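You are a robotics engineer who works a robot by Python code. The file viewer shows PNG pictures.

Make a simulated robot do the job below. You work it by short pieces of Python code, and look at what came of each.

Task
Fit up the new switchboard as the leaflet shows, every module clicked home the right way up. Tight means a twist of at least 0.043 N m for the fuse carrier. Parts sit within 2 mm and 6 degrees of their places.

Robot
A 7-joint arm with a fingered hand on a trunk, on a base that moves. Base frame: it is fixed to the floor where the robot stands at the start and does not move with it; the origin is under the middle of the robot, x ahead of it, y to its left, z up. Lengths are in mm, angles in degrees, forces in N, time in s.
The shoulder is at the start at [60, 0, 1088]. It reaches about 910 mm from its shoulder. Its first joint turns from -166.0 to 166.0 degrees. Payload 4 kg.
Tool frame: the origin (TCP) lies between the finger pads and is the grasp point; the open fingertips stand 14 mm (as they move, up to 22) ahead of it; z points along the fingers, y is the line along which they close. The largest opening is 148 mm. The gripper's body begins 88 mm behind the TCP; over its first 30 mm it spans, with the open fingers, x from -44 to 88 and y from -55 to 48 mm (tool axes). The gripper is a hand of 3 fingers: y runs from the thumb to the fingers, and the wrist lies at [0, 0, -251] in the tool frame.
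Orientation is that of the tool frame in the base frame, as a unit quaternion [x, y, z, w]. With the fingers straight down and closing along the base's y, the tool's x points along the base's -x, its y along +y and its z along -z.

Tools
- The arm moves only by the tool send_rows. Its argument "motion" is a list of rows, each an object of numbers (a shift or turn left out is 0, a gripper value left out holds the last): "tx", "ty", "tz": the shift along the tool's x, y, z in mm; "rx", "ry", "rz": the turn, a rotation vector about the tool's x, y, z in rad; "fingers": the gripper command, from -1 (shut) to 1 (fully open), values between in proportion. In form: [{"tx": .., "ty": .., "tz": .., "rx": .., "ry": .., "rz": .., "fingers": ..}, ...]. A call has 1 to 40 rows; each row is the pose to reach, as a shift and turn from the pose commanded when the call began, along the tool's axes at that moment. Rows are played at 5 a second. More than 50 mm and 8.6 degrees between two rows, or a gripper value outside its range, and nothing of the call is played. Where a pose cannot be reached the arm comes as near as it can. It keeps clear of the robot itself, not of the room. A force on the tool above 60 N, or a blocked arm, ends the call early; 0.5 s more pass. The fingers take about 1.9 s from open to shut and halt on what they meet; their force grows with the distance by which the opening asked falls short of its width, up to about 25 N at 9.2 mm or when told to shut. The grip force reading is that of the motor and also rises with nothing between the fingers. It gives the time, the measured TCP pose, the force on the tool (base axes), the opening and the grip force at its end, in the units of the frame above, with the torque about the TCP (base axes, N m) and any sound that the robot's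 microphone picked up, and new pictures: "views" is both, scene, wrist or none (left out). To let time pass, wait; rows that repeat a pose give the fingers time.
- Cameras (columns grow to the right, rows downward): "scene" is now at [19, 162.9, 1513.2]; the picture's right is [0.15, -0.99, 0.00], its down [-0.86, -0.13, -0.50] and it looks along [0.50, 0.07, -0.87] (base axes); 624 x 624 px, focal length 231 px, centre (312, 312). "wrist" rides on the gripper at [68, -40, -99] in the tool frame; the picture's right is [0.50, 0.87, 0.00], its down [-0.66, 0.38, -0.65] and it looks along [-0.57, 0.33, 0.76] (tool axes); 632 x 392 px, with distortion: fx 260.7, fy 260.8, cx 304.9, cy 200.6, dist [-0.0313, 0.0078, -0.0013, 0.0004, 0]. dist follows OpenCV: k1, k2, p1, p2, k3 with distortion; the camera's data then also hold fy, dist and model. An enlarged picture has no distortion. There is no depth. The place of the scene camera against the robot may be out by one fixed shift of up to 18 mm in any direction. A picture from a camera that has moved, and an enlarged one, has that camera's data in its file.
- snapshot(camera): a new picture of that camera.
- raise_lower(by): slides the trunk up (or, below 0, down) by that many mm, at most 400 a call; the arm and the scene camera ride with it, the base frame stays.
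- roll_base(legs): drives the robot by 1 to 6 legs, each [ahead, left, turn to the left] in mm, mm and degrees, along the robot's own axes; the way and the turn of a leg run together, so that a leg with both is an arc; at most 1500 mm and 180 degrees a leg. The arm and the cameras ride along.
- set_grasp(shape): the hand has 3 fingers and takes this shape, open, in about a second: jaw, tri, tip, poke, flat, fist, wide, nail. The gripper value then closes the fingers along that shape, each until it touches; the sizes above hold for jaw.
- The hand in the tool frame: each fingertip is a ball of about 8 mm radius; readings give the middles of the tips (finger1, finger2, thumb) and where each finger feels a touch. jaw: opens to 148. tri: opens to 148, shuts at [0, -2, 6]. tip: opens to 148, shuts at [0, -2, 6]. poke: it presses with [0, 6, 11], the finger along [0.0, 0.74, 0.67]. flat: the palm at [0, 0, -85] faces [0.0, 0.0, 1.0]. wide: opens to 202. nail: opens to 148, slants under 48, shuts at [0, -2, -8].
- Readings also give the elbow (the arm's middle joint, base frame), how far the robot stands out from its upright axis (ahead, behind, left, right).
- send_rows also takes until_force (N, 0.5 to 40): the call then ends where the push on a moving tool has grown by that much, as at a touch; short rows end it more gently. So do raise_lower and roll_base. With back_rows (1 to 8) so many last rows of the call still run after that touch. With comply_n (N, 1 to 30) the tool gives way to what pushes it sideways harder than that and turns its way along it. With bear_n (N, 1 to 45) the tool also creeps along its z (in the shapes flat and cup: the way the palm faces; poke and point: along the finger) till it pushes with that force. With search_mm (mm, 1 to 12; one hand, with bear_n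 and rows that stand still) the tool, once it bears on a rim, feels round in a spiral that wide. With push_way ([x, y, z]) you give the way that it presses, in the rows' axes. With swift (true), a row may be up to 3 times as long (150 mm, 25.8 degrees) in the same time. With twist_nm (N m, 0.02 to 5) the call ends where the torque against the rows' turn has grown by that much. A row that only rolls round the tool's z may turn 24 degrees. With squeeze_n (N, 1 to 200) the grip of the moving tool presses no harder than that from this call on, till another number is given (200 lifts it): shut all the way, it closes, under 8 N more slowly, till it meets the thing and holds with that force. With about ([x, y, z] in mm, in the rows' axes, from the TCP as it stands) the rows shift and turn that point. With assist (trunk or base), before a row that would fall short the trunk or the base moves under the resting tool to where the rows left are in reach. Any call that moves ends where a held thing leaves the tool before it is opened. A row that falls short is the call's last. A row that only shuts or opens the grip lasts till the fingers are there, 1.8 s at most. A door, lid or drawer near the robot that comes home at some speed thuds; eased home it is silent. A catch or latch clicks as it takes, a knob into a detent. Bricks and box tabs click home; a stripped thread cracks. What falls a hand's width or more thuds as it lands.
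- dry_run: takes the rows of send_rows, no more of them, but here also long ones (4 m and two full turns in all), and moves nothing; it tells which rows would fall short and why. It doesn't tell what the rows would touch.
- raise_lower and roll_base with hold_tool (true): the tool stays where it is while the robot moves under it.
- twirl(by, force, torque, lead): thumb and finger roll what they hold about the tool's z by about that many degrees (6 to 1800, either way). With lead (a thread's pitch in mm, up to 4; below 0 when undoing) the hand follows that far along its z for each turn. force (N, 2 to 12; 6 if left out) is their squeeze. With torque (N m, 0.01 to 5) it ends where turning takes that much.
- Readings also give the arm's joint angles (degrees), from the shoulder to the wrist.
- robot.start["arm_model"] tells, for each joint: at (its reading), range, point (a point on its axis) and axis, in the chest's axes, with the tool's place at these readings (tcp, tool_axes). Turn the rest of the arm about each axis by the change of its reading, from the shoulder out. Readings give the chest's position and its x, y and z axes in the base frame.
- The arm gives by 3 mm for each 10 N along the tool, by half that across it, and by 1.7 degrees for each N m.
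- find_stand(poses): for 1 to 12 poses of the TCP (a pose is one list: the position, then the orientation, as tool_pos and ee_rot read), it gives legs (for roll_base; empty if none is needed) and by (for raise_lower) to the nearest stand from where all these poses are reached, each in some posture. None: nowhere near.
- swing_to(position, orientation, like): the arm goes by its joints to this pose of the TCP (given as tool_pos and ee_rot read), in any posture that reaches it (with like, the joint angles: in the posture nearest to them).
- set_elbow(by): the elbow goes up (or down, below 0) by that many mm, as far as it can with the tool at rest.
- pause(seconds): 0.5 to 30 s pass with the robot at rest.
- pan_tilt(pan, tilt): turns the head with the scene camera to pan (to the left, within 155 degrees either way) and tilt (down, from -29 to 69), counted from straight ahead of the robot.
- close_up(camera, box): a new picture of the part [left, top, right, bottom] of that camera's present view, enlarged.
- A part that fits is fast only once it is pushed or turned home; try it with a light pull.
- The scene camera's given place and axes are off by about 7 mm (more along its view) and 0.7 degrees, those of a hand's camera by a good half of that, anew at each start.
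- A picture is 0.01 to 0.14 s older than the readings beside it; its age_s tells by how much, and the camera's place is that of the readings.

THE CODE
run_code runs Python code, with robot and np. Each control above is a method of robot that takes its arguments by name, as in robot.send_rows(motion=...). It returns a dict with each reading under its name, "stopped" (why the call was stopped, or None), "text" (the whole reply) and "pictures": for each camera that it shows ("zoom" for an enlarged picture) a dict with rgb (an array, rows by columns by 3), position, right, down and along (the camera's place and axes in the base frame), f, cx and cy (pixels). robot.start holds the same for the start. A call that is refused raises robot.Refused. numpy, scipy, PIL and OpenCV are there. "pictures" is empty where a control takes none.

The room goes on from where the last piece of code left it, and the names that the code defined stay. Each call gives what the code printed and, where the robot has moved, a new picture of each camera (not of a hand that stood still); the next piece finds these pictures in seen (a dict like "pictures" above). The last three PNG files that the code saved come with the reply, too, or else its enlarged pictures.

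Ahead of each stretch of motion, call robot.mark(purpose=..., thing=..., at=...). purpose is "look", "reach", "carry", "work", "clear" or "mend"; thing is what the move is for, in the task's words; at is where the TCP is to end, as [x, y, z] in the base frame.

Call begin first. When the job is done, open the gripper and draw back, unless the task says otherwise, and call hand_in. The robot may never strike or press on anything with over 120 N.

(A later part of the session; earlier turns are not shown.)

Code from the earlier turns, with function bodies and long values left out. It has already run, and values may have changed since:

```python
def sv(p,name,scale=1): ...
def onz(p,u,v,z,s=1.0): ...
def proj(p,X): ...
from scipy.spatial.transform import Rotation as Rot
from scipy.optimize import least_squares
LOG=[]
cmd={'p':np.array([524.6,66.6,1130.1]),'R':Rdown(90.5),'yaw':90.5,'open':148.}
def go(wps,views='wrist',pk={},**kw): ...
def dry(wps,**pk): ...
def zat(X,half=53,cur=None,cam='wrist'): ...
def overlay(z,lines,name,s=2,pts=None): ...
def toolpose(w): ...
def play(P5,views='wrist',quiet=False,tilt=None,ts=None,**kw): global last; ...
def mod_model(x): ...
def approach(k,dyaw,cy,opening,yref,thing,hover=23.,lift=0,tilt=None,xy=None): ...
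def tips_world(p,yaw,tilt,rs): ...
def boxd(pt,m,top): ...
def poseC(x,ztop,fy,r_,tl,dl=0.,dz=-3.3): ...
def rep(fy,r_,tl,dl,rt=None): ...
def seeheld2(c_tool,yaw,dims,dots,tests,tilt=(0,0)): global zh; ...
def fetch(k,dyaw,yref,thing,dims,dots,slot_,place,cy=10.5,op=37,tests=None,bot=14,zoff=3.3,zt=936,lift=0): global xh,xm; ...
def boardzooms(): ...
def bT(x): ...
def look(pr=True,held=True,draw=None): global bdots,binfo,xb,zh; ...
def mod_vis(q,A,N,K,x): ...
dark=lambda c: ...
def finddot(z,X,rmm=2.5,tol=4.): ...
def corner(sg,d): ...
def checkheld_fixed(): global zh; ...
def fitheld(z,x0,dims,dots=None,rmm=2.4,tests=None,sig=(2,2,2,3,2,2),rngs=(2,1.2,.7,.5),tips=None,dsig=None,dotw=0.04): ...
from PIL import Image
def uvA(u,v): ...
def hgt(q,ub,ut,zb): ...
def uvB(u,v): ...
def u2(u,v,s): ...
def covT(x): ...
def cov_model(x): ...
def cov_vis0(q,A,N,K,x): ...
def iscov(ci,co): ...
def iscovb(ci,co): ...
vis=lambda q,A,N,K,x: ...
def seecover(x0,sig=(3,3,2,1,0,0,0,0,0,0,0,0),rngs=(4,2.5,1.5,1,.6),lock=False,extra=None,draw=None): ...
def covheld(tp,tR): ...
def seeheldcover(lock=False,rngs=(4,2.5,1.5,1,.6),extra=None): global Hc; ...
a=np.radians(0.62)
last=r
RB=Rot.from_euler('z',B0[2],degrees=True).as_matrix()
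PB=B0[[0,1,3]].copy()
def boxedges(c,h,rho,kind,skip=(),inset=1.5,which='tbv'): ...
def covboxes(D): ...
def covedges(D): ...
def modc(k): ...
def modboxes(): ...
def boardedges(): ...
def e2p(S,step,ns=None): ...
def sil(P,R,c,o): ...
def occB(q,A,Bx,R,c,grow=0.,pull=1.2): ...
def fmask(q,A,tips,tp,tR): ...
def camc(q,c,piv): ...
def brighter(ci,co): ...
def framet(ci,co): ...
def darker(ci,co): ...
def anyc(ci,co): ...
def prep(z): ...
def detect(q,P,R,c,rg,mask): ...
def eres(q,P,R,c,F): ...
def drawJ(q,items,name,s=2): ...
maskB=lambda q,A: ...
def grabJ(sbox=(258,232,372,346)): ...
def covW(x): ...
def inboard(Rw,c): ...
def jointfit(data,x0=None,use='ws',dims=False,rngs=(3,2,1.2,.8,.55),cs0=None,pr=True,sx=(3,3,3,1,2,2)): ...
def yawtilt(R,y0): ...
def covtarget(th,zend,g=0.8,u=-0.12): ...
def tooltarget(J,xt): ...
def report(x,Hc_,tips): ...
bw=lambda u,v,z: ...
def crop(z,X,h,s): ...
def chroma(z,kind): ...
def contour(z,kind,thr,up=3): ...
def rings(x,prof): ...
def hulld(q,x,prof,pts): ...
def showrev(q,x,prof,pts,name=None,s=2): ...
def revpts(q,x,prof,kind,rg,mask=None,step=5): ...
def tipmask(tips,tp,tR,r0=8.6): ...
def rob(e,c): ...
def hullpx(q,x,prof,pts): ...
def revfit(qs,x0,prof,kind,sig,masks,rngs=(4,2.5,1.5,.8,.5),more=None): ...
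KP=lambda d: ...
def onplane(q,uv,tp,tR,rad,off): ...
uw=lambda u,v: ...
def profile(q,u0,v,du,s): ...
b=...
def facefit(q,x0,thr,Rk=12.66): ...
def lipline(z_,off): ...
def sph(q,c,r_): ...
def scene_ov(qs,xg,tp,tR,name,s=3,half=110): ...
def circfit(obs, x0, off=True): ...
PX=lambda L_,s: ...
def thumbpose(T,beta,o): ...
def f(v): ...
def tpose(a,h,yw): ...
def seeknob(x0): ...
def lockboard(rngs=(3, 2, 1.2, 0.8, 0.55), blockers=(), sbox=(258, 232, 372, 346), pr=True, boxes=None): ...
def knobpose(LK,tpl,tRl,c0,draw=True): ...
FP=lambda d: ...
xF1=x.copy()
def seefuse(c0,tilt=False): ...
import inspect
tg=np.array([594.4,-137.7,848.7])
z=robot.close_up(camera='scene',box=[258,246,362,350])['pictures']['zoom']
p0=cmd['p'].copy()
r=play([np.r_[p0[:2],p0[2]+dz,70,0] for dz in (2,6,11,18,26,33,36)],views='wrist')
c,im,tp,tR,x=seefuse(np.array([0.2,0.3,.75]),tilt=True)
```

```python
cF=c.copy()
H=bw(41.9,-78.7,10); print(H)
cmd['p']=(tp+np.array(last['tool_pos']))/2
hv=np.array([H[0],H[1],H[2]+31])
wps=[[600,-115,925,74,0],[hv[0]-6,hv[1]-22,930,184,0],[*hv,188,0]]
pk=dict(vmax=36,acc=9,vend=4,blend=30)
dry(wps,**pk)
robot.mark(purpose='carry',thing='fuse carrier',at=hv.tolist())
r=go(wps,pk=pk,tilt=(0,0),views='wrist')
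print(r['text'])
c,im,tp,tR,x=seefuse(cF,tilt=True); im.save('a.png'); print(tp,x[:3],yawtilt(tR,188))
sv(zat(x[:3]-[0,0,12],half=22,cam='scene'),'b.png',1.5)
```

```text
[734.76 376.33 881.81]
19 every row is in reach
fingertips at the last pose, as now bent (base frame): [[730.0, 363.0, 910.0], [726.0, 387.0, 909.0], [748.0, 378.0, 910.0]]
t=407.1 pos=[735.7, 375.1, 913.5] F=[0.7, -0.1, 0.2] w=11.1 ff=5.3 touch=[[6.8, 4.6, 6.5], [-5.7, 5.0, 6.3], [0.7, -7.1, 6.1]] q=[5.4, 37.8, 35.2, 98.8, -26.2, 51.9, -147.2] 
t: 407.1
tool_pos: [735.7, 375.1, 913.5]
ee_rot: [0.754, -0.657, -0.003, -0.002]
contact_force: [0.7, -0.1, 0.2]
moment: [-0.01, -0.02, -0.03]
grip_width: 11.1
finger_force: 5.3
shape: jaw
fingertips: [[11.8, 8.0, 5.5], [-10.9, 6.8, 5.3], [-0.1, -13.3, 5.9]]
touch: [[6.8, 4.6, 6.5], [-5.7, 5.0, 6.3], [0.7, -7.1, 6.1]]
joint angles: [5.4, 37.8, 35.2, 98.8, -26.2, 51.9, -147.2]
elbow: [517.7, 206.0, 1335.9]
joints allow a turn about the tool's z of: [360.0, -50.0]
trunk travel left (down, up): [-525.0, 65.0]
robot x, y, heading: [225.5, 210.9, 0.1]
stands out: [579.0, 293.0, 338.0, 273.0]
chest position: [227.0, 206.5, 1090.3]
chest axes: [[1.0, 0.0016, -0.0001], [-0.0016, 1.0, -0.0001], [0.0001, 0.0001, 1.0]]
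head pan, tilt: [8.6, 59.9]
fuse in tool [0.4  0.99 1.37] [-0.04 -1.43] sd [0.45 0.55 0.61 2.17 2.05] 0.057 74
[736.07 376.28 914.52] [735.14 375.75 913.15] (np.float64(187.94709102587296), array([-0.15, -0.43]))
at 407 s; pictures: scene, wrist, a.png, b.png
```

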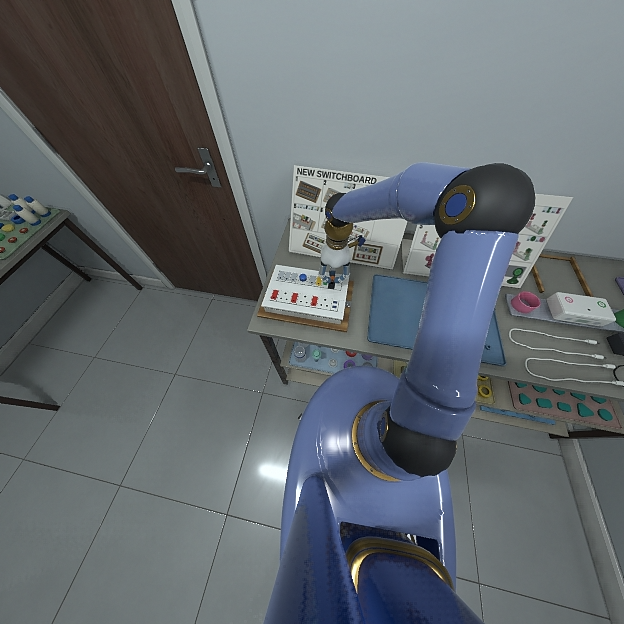

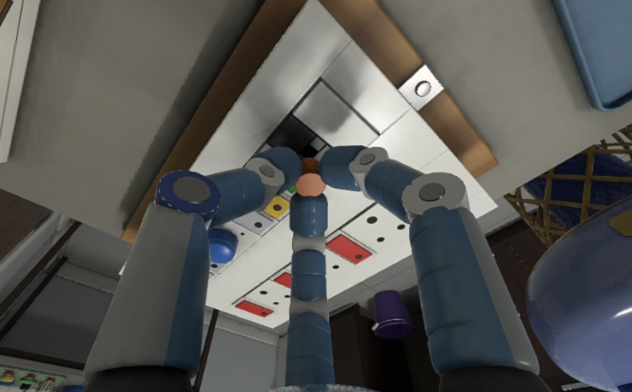

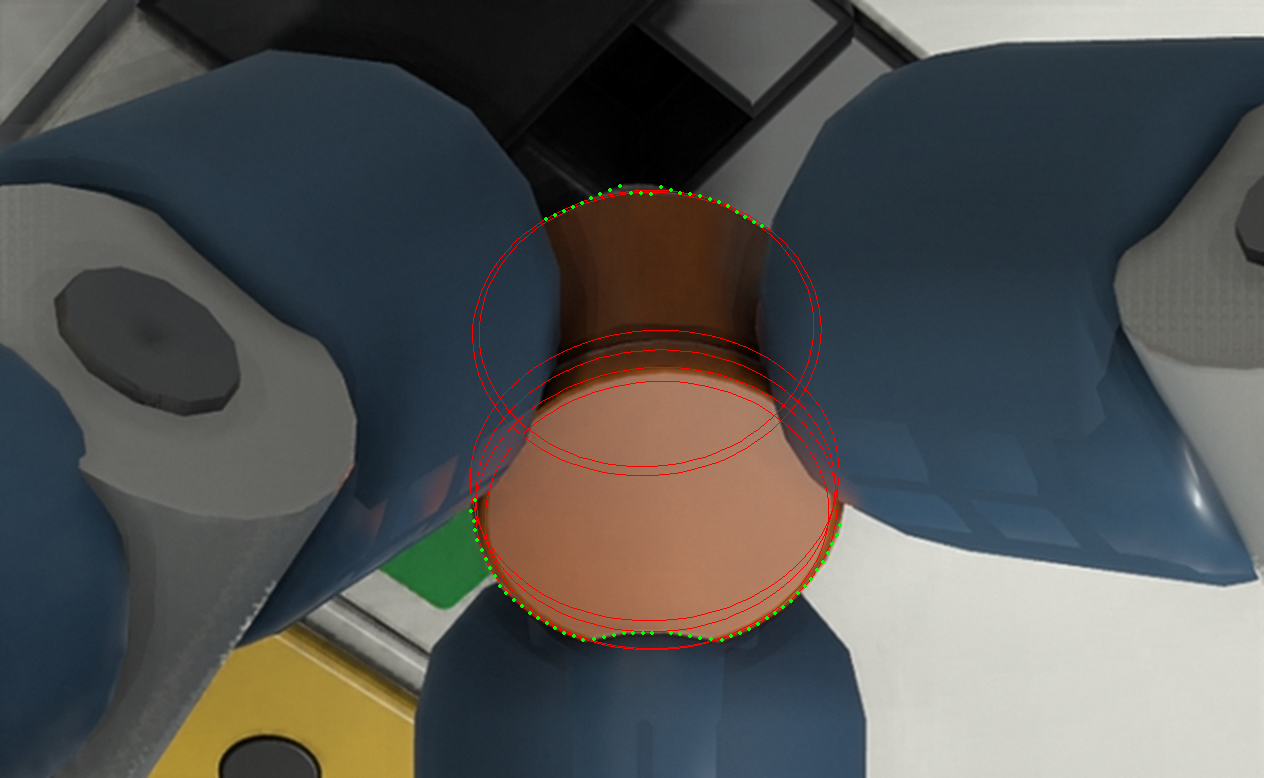

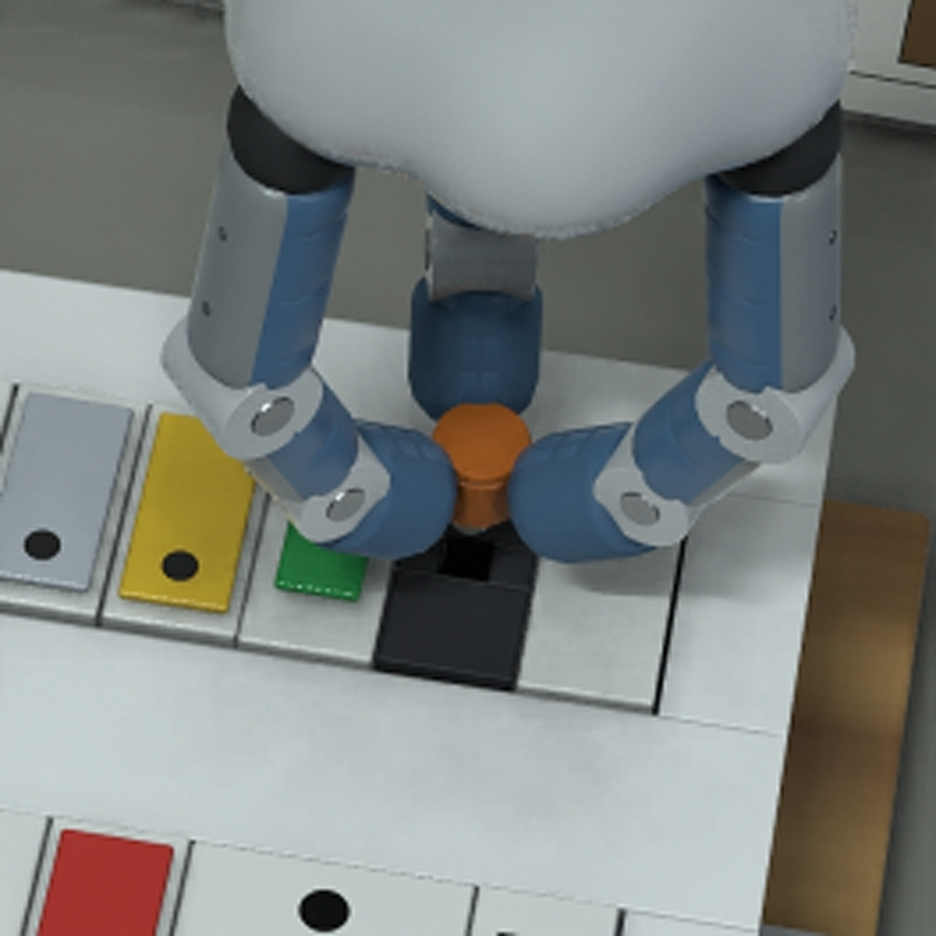

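```python
KN=bw(42,22.5,18)
def fusepose(LK,tpl,tRl,c0,draw=True,t0=(0,0),ts=1.5):
    zk=robot.close_up(camera='wrist',box=[255,137,361,203])['pictures']['zoom']; sk=zat(tpl-[0,0,8],half=19,cam='scene')
    qw=camc(prep(zk),*LK[0]); qs=camc(prep(sk),*LK[1]); m=tipmask(last['fingertips'],tpl,tRl,r0=9.2)
    x0=np.r_[tpl+tRl@c0,t0,xF1[5:]]
    x,pts,sd,med=revfit([qw,qs],x0,FP,'F',[2,2,2,ts,ts,.08,.15,.08],[m,m],rngs=(2.,1.2,.8,.5))
    R=Rot.from_rotvec(np.radians([x[3],x[4],0])).as_matrix(); tip=RB.T@(x[:3]-R[:,2]*(x[6]+8)-PB)
    print('fuse',x[3:],'sd',sd[:5],round(med,3),[len(p) for p in pts],'top',RB.T@(x[:3]-PB),'stem tip',tip,'in tool',tRl.T@(x[:3]-tpl))
    if draw:
        hole=[bw(41.9+a*3.9,-78.7+b*3.9,10) for a,b in ((1,1),(1,-1),(-1,-1),(-1,1),(1,1))]
        def cur(q): return [proj(q,np.vstack([r_,r_[:1]])) for r_ in rings(x,FP(x[5:]))[::2]]+[proj(q,np.array(hole))]
        overlay(qw,cur(qw),'a.png',2,pts[0]); o=overlay(qs,cur(qs),None,4,pts[1]); u,v=(proj(qs,x[:3]-[0,0,12])[0]*4).astype(int); o.crop((u-400,v-400,u+400,v+400)).save('b.png')
    return x,tip,qw,qs
LK,tpl,tRl=lockboard(blockers=[(KN,17),(tp-[0,0,8],12)])
print(tpl,RB.T@(tpl-PB))
x,tip,qw,qs=fusepose(LK,tpl,tRl,c)
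g=np.clip((qw['rgb']/255.)**.5*255,0,255).astype(np.uint8); Image.fromarray(g).resize((g.shape[1]*2,g.shape[0]*2),Image.LANCZOS).save('c.png')
```

```text
cam [-0.92  0.58 -0.41 -0.02 -0.03 -0.  ] sd [0.1  0.09 0.14] dots 9 0.032 edges 61
cam [ 0.79  0.53 -0.42 -0.1  -0.02 -0.01] sd [0.12 0.04 0.17] dots 20 0.047 edges 209
[735.15 376.86 914.11] [ 42.26 -78.15  42.3 ]
fuse [ 0.83  0.38  7.77 13.15  7.57] sd [0.13 0.13 0.14 1.24 1.19] 0.082 [67, 27] top [ 41.83 -79.23  41.46] stem tip [ 41.68 -78.93  20.31] in tool [0.99 0.62 0.84]
at 407 s; pictures: a.png, b.png, c.png
```

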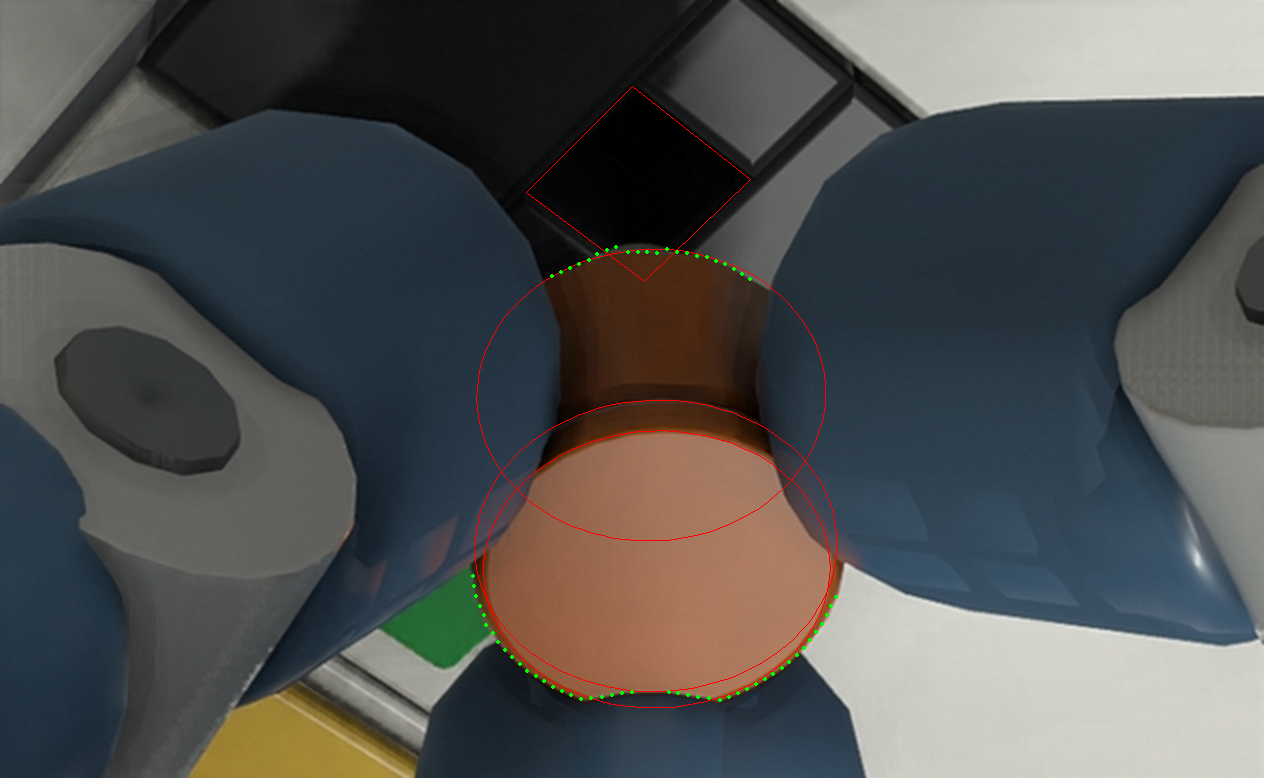

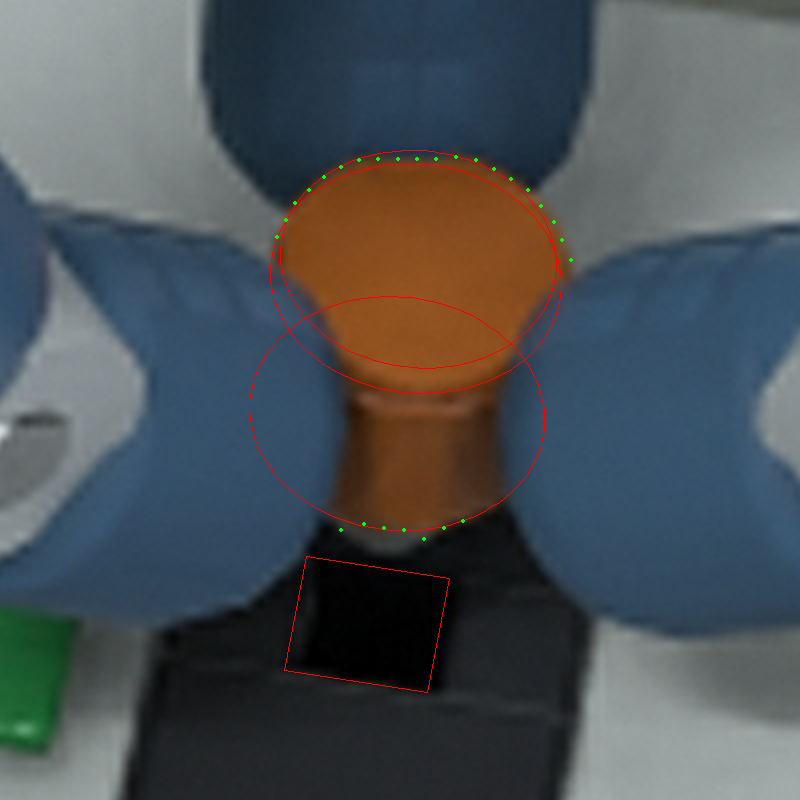

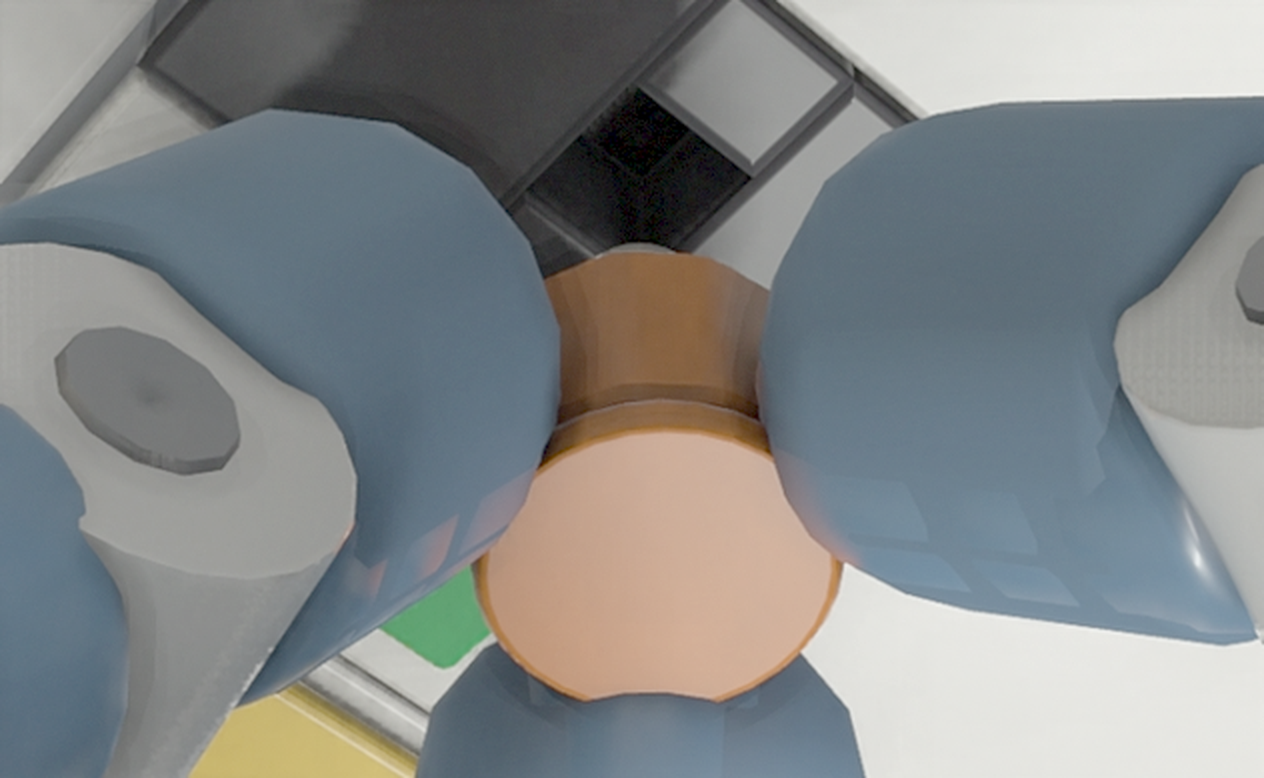

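```python
for u,v in [(636,85),(752,178),(527,190)]:
    print('hole corner',RB.T@(np.ravel(onz(qw,u/2,v/2,H[2]))-PB) if onz.__code__.co_argcount==4 else RB.T@(np.ravel(onz(qw,(u/2,v/2),H[2]))-PB))
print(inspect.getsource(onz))
def crop(q,X,h,s,gam=.5):
    u,v=proj(q,X)[0]; u0,v0=int(u-h),int(v-h*.6); g=np.clip((q['rgb'][v0:v0+int(1.2*h),u0:u0+2*h]/255.)**gam*255,0,255).astype(np.uint8)
    return Image.fromarray(g).resize((g.shape[1]*s,g.shape[0]*s),Image.BICUBIC),(u0,v0)
Xt=PB+RB@tip
a,oa=crop(qw,Xt,60,10); a.save('a.png'); b,ob=crop(qs,Xt,30,20); b.save('b.png'); print(oa,ob)
```

```text
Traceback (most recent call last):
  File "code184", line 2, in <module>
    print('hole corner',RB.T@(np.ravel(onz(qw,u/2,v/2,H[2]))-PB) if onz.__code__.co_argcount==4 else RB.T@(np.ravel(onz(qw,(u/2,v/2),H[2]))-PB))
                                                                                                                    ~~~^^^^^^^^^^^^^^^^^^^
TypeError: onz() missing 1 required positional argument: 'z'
at 407 s; pictures: none, as the robot has not moved
```

```python
for u,v in [(636,85),(752,178),(527,190)]:
    print('hole corner',RB.T@(np.ravel(onz(qw,u/2,v/2,H[2]))-PB))
def crop(q,X,h,s,gam=.5):
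    u,v=proj(q,X)[0]; u0,v0=int(u-h),int(v-h*.6); g=np.clip((q['rgb'][v0:v0+int(1.2*h),u0:u0+2*h]/255.)**gam*255,0,255).astype(np.uint8)
    return Image.fromarray(g).resize((g.shape[1]*s,g.shape[0]*s),Image.BICUBIC),(u0,v0)
Xt=PB+RB@tip
a,oa=crop(qw,Xt,60,10); a.save('a.png'); b,ob=crop(qs,Xt,30,20); b.save('b.png'); print(oa,ob)
```

```text
hole corner [ 45.66 -82.76  10.  ]
hole corner [ 37.98 -82.7   10.  ]
hole corner [ 45.85 -74.91  10.  ]
(263, 114) (298, 349)
at 407 s; pictures: a.png, b.png
```

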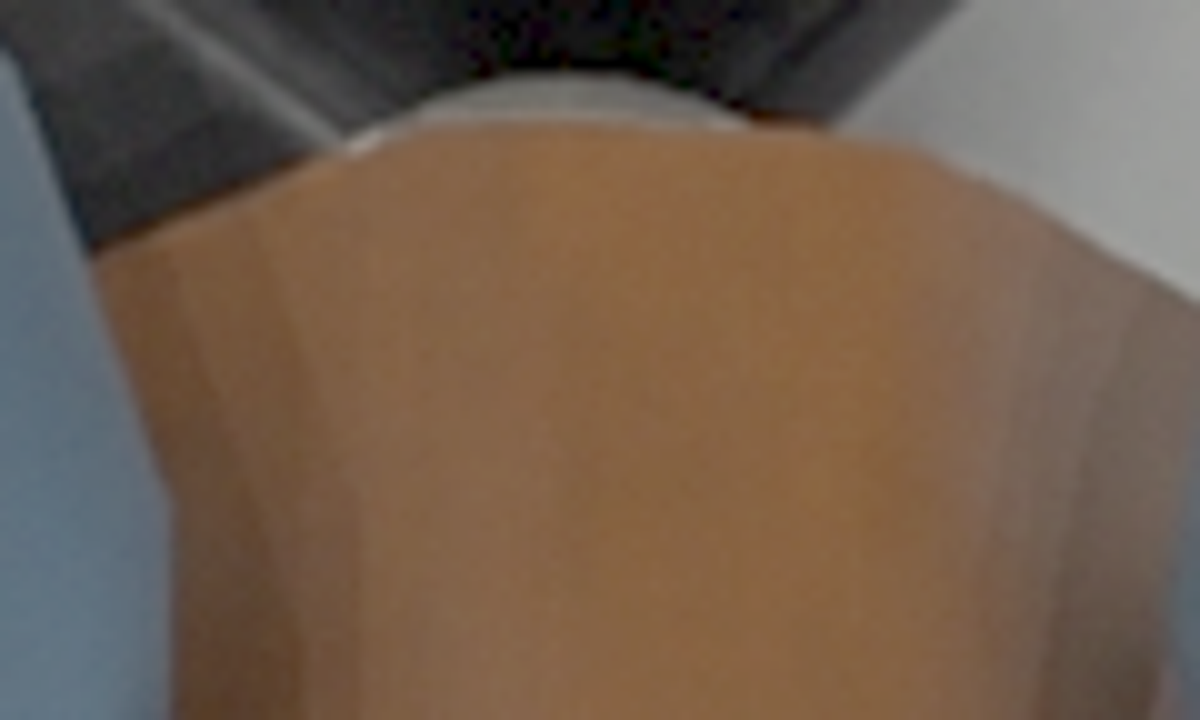

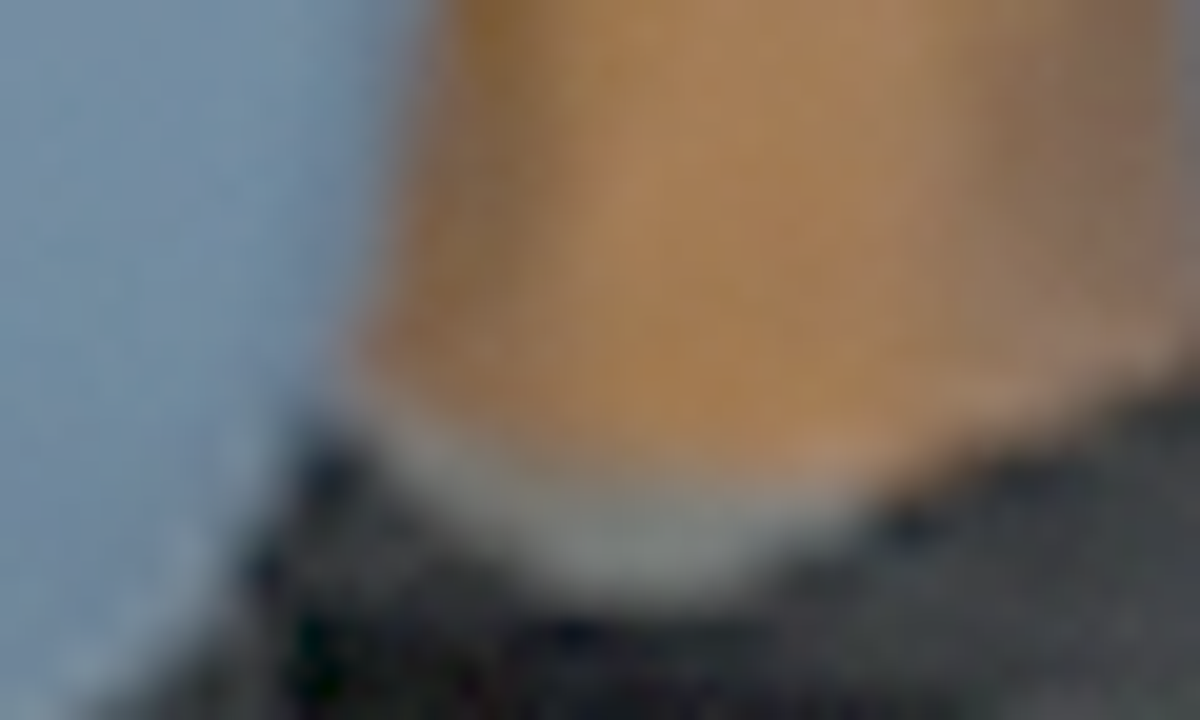

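```python
pa=(np.array([(350,148),(400,120),(450,93),(510,76),(570,70),(630,77),(690,95),(750,120)])+.5)/10-.5+oa
pb=(np.array([(345,420),(420,510),(530,585),(650,612),(770,580),(880,520)])+.5)/20-.5+ob
def fs(v):
    res=[]
    for q,P,w in ((qw,pa,1/.05),(qs,pb,1/.15)):
        for u,v_ in P:
            X=RB.T@(np.ravel(onz(q,u,v_,PB[2]+v[2]))-PB); res.append((np.hypot(X[0]-v[0],X[1]-v[1])-v[3])*w)
    return np.r_[res,(v[3]-3.3)/.4,(v[2]-20.3)/2]
s=least_squares(fs,[41.7,-78.9,20.3,3.3]); print(s.x,np.sqrt(np.diag(np.linalg.inv(s.jac.T@s.jac))),s.fun)
```

```text
[ 41.94 -78.74  20.16   3.06] [0.04 0.05 0.24 0.13] [ 0.65 -0.34  0.45  0.59  0.52 -0.32 -1.34 -1.34 -1.01 -1.62 -0.01  1.51  1.44  2.85 -0.61 -0.07]
at 407 s; pictures: none, as the robot has not moved
```

```python
cF=tRl.T@(x[:3]-tpl)
cmd['p']=tpl.copy(); p0=tpl.copy()
robot.mark(purpose='carry',thing='fuse carrier',at=(p0-[0,0,8.5]).tolist())
r=play([np.r_[p0[:2],p0[2]-dz,188,0] for dz in (2.5,5.5,7.6,8.5)],views='wrist',until_force=3)
tp,tR=toolpose(r['pictures']['wrist'])
LK,tpl,tRl=lockboard(blockers=[(KN,17),(tp-[0,0,8],12)])
print(tpl,RB.T@(tpl-PB),yawtilt(tRl,188))
x,tip,qw,qs=fusepose(LK,tpl,tRl,cF)
```

```text
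t=408.4 pos=[734.8, 376.3, 905.2] F=[-0.5, 0.1, -0.3] w=11.1 ff=4.7 touch=[[7.2, 4.8, 5.6], [-5.9, 5.4, 5.7], [0.2, -6.8, 5.8]] q=[4.9, 38.5, 34.7, 99.1, -26.8, 50.8, -146.6] 
cam [ 0.44  0.06 -0.91 -0.04 -0.13 -0.08] sd [0.09 0.08 0.11] dots 10 0.034 edges 53
cam [ 0.65  0.52 -0.43 -0.1  -0.02 -0.01] sd [0.12 0.04 0.17] dots 20 0.044 edges 204
[734.63 378.15 905.89] [ 41.68 -76.89  34.08] (np.float64(187.97365421513175), array([-0.01, -0.36]))
fuse [ 0.45  0.42  7.79 13.19  7.59] sd [0.14 0.15 0.15 1.28 1.23] 0.104 [67, 26] top [ 41.21 -77.87  33.1 ] stem tip [ 41.05 -77.71  11.91] in tool [0.89 0.64 0.97]
at 408 s; pictures: scene, wrist, a.png, b.png
```

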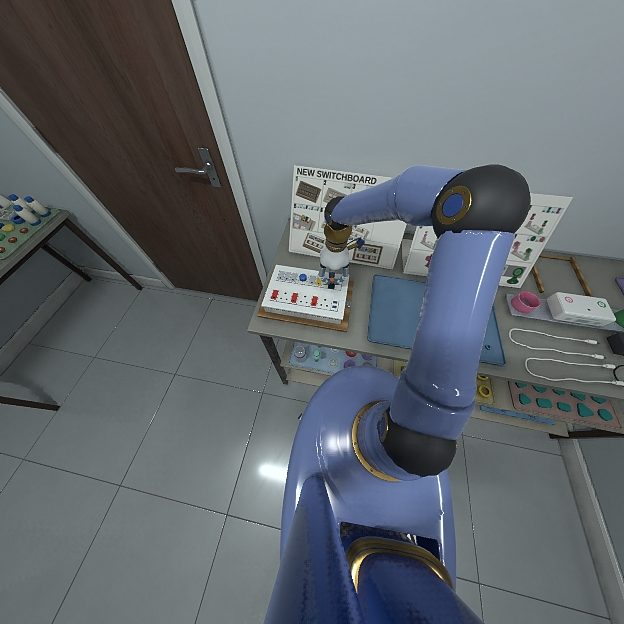

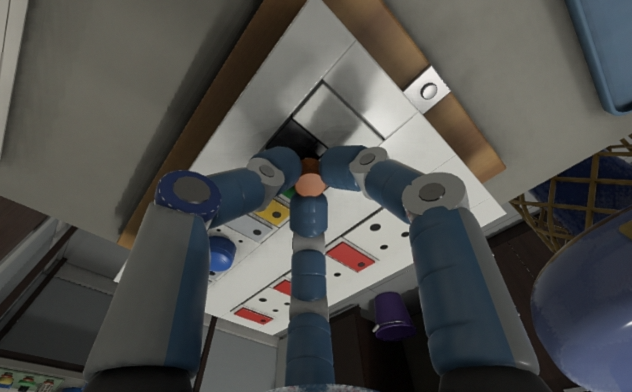

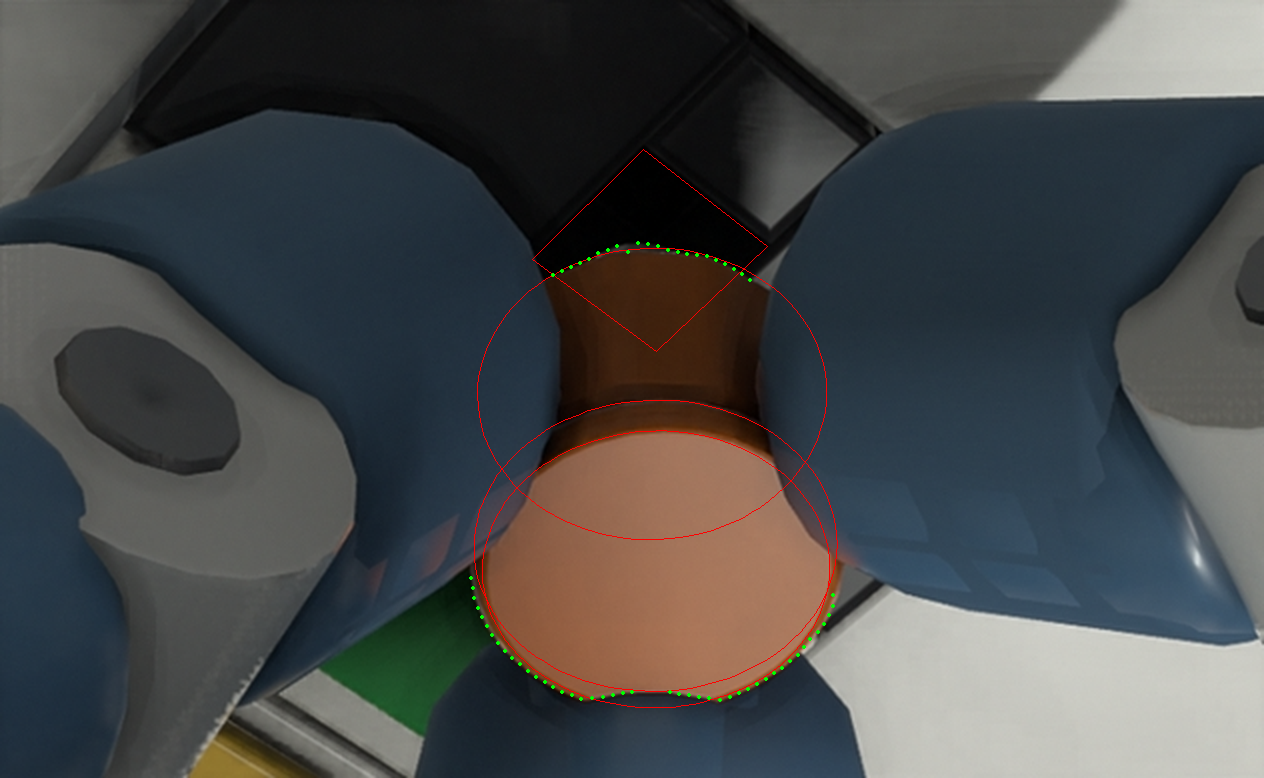

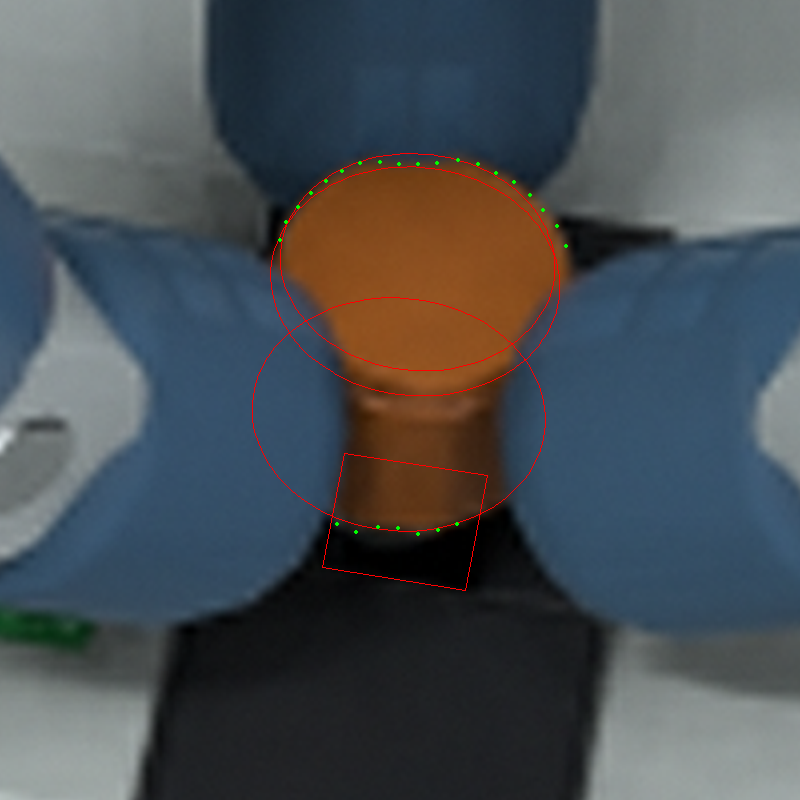

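```python
cmd['p']=tpl.copy(); p0=tpl.copy(); d=RB@np.array([.45,-1.05,-.9])
robot.mark(purpose='carry',thing='fuse carrier',at=(p0+d).tolist())
r=play([np.r_[p0+d*a,188,0] for a in (.6,1)],views='wrist',until_force=3)
tp,tR=toolpose(r['pictures']['wrist'])
LK,tpl,tRl=lockboard(blockers=[(KN,17),(tp-[0,0,8],12)])
print(tpl,RB.T@(tpl-PB),yawtilt(tRl,188))
x,tip,qw,qs=fusepose(LK,tpl,tRl,cF)
```

```text
t=409.1 pos=[735.0, 375.1, 905.1] F=[0.1, 0.1, 0.2] w=11.2 ff=4.8 touch=[[6.2, 4.3, 6.1], [-6.1, 5.7, 6.3], [-0.4, -7.1, 6.1]] q=[5.2, 38.5, 34.7, 99.3, -26.8, 50.6, -146.7] 
cam [-0.73  0.6  -0.91 -0.03 -0.13 -0.05] sd [0.09 0.08 0.11] dots 10 0.035 edges 51
cam [ 0.77  0.52 -0.52 -0.09 -0.03 -0.  ] sd [0.12 0.04 0.17] dots 20 0.028 edges 205
[734.7  376.07 905.13] [ 41.85 -78.95  33.32] (np.float64(187.94108504873228), array([-0.02, -0.4 ]))
fuse [ 0.32  0.56  7.78 13.17  7.59] sd [0.14 0.14 0.15 1.29 1.2 ] 0.096 [67, 28] top [ 41.44 -79.99  32.45] stem tip [ 41.23 -79.88  11.28] in tool [0.95 0.6  0.86]
at 409 s; pictures: scene, wrist, a.png, b.png
```

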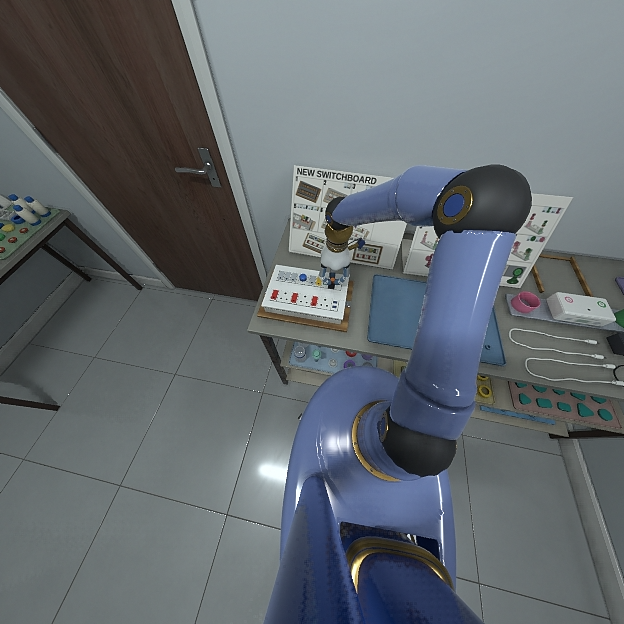

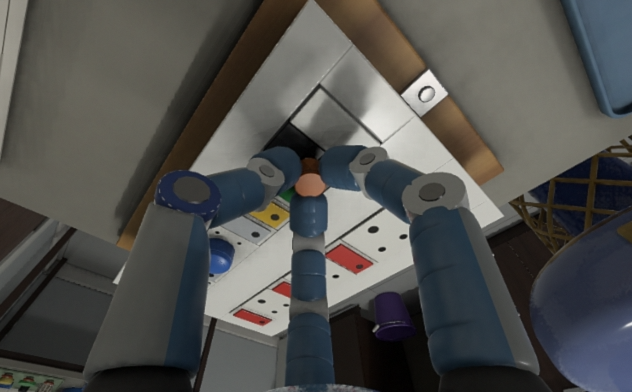

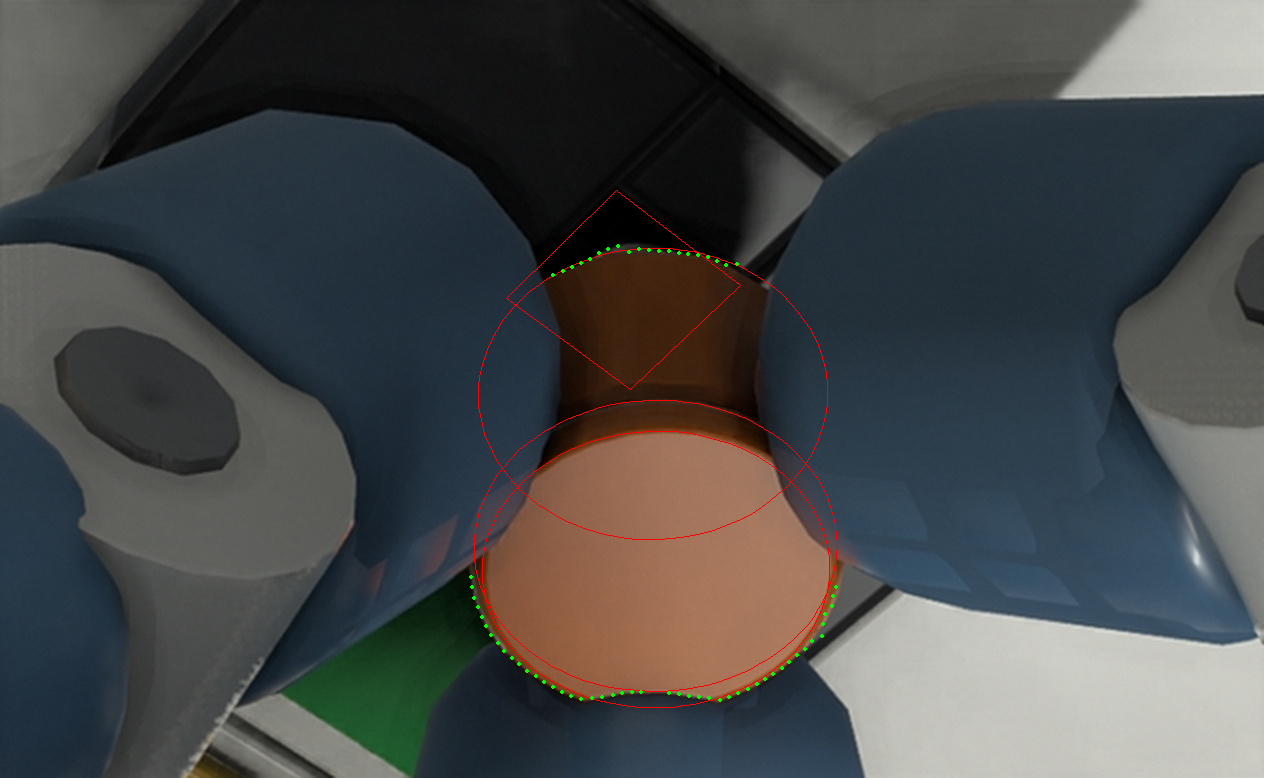

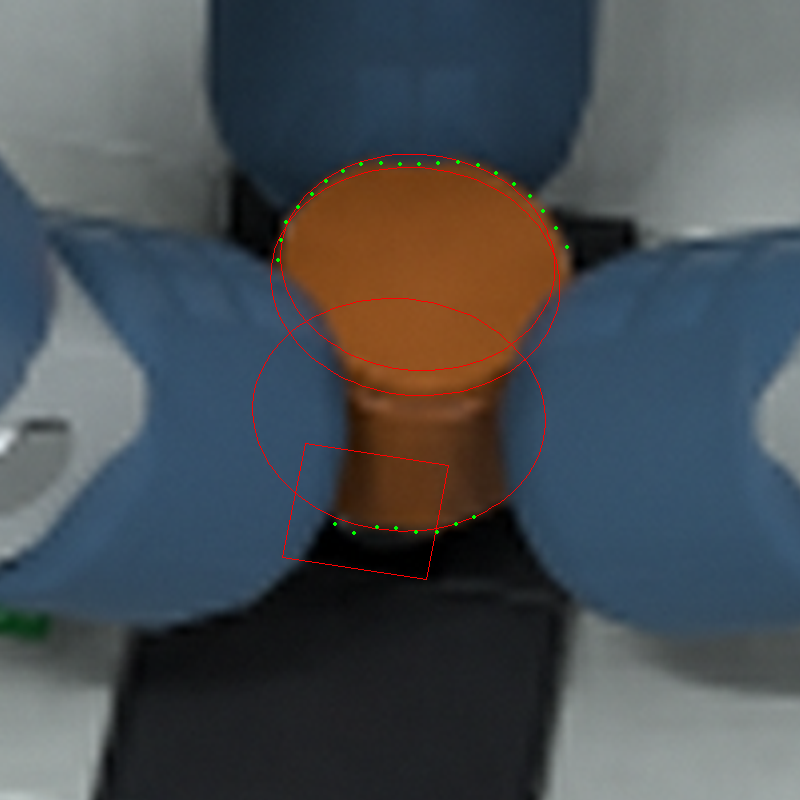

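```python
cmd['p']=tpl.copy(); p0=tpl.copy(); d=RB@np.array([.35,.1,0])
robot.mark(purpose='carry',thing='fuse carrier',at=(p0+d-[0,0,7.5]).tolist())
r=play([np.r_[p0+d-[0,0,dz],188,0] for dz in np.arange(.8,8.1,.8)],views='wrist',until_force=2.5)
print(r['text'])
tp,tR=toolpose(r['pictures']['wrist'])
LK,tpl,tRl=lockboard(blockers=[(KN,17),(tp-[0,0,8],12)])
print(tpl,RB.T@(tpl-PB),yawtilt(tRl,188))
x,tip,qw,qs=fusepose(LK,tpl,tRl,cF)
```

```text
t=411.7 pos=[735.0, 376.2, 897.2] F=[-1.4, 1.2, -1.0] w=11.9 ff=4.7 touch=[[6.0, 5.0, 4.7], [-6.6, 5.0, 5.8], [-0.1, -7.3, 4.9]] q=[4.9, 39.4, 34.3, 99.3, -27.3, 49.9, -146.5] ["stopped in row 10: the force on the tool changed by as much as was asked; the commanded pose now lies on the row's line, as far along as the tool got"]
t: 411.7
tool_pos: [735.0, 376.2, 897.2]
ee_rot: [0.754, -0.657, -0.003, -0.002]
contact_force: [-1.4, 1.2, -1.0]
moment: [0.0, 0.0, 0.01]
grip_width: 11.9
finger_force: 4.7
shape: jaw
fingertips: [[11.7, 7.1, 4.7], [-12.3, 7.7, 6.3], [-0.1, -13.3, 5.9]]
touch: [[6.0, 5.0, 4.7], [-6.6, 5.0, 5.8], [-0.1, -7.3, 4.9]]
joint angles: [4.9, 39.4, 34.3, 99.3, -27.3, 49.9, -146.5]
elbow: [522.8, 209.1, 1331.2]
joints allow a turn about the tool's z of: [360.0, -50.0]
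trunk travel left (down, up): [-525.0, 65.0]
robot x, y, heading: [225.5, 210.9, 0.1]
stands out: [579.0, 293.0, 338.0, 273.0]
chest position: [226.9, 206.6, 1090.3]
chest axes: [[1.0, 0.0016, 0.0], [-0.0016, 1.0, -0.0002], [0.0, 0.0002, 1.0]]
head pan, tilt: [8.6, 59.9]
stopped in row 10: the force on the tool changed by as much as was asked; the commanded pose now lies on the row's line, as far along as the tool got
cam [-0.92 -0.24 -0.37 -0.04 -0.    0.06] sd [0.07 0.12 0.14] dots 7 0.04 edges 47
cam [ 0.67  0.47 -0.45 -0.09 -0.03 -0.02] sd [0.12 0.04 0.17] dots 19 0.038 edges 204
[735.82 376.59 897.94] [ 42.94 -78.38  26.13] (np.float64(188.0380896864445), array([-0.03, -0.36]))
fuse [-0.08  1.03  7.79 13.18  7.58] sd [0.14 0.15 0.14 1.31 1.22] 0.095 [64, 27] top [ 42.14 -78.81  25.33] stem tip [ 41.76 -78.86   4.16] in tool [0.27 0.87 0.8 ]
at 412 s; pictures: scene, wrist, a.png, b.png
```

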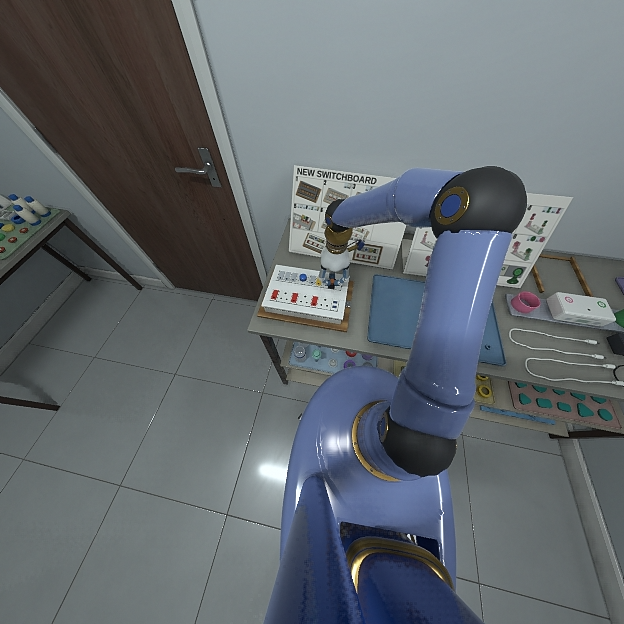

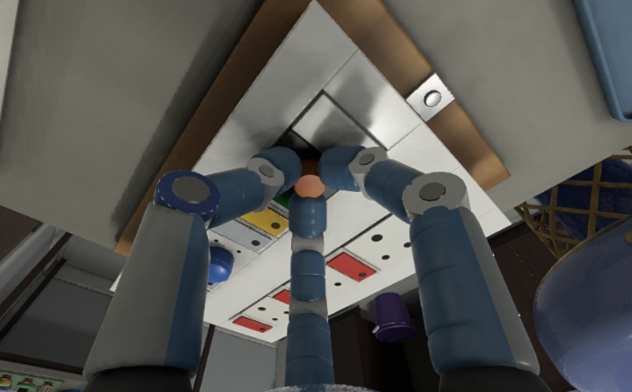

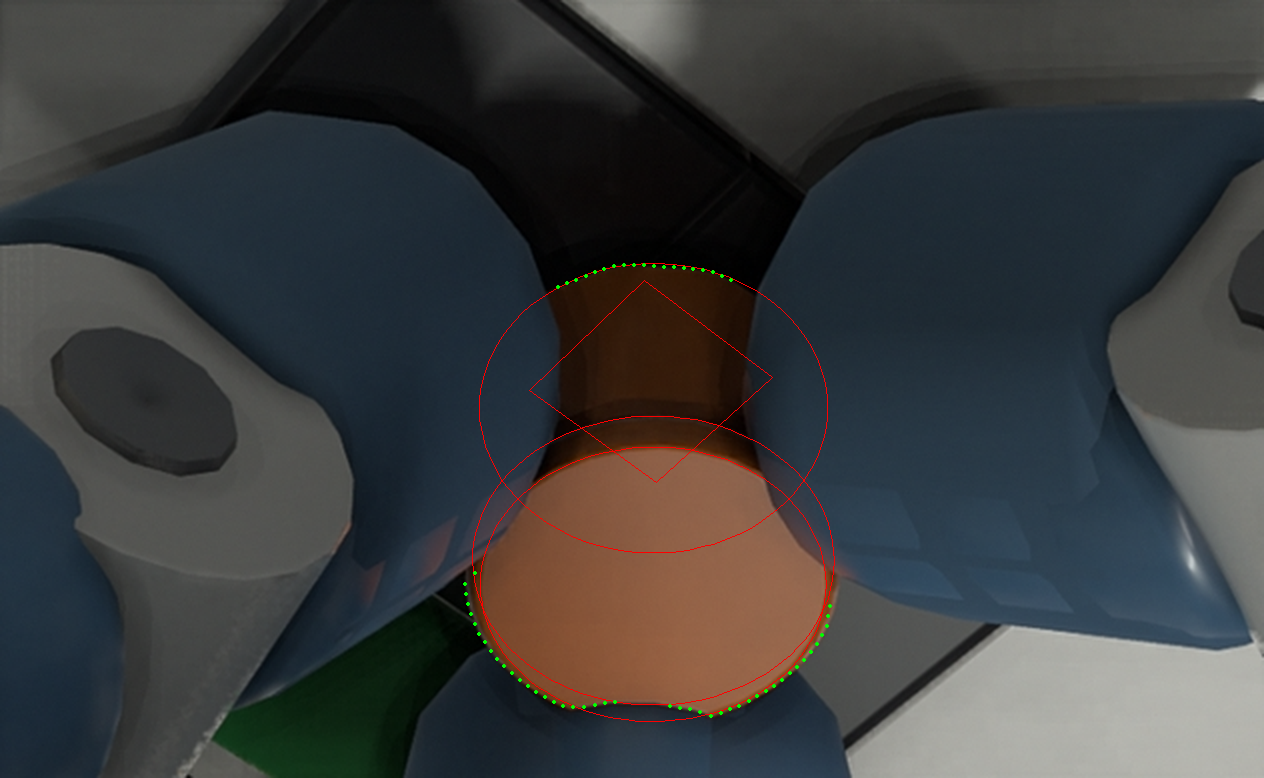

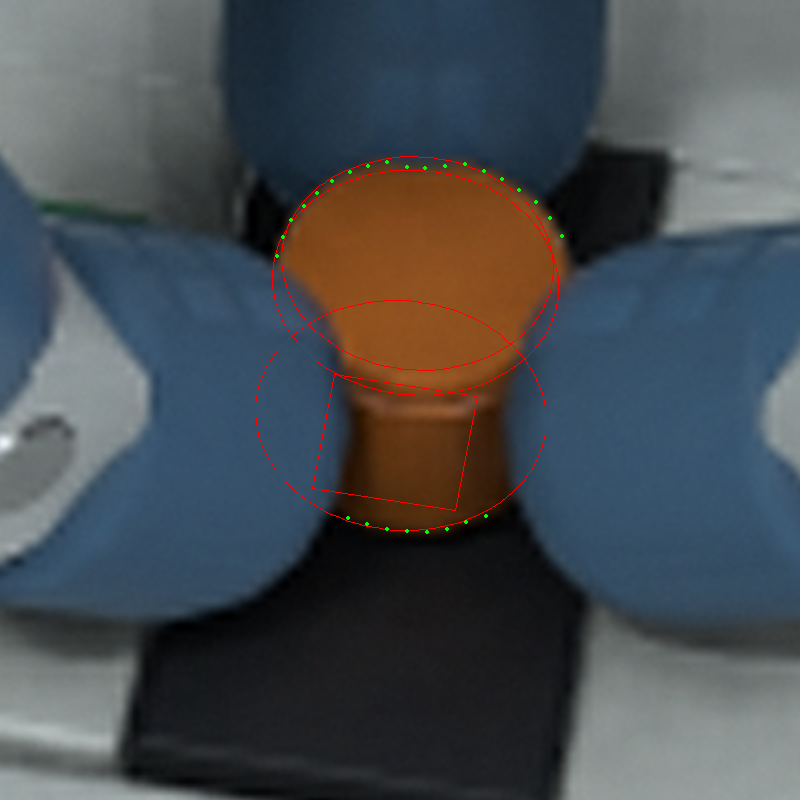

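```python
r=robot.pause(seconds=0.6); print(r['text'])
for k in (-1,): print(LOG[k][0])
print(tRl)
```

```text
t: 412.3
tool_pos: [735.1, 376.1, 897.2]
ee_rot: [0.754, -0.657, -0.003, -0.002]
contact_force: [-2.3, 2.3, -0.9]
mean force: [-1.15, 1.86, -0.5]
moment: [0.02, 0.03, 0.01]
grip_width: 11.9
finger_force: 4.7
shape: jaw
fingertips: [[11.7, 7.1, 4.7], [-12.3, 7.7, 6.3], [-0.1, -13.3, 5.9]]
touch: [[6.9, 4.2, 4.9], [-7.3, 5.3, 5.6], [0.5, -6.8, 5.3]]
joint angles: [4.9, 39.4, 34.3, 99.3, -27.3, 49.9, -146.5]
elbow: [522.8, 209.1, 1331.2]
trunk travel left (down, up): [-525.0, 65.0]
robot x, y, heading: [225.5, 210.9, 0.1]
stands out: [579.0, 293.0, 338.0, 273.0]
chest position: [226.9, 206.6, 1090.3]
chest axes: [[1.0, 0.0016, 0.0], [-0.0016, 1.0, -0.0003], [0.0, 0.0003, 1.0]]
head pan, tilt: [8.6, 59.9]
{'p': array([735.06, 376.16, 897.13]), 'R': array([[ 0.14, -0.99,  0.  ],
       [-0.99, -0.14,  0.  ],
       [ 0.  ,  0.  , -1.  ]]), 'yaw': 188.0, 'open': 0.0, 'tilt': array([0., 0.])}
[[ 0.14 -0.99 -0.  ]
 [-0.99 -0.14  0.01]
 [-0.01  0.   -1.  ]]
at 412 s; pictures: scene, wrist
```

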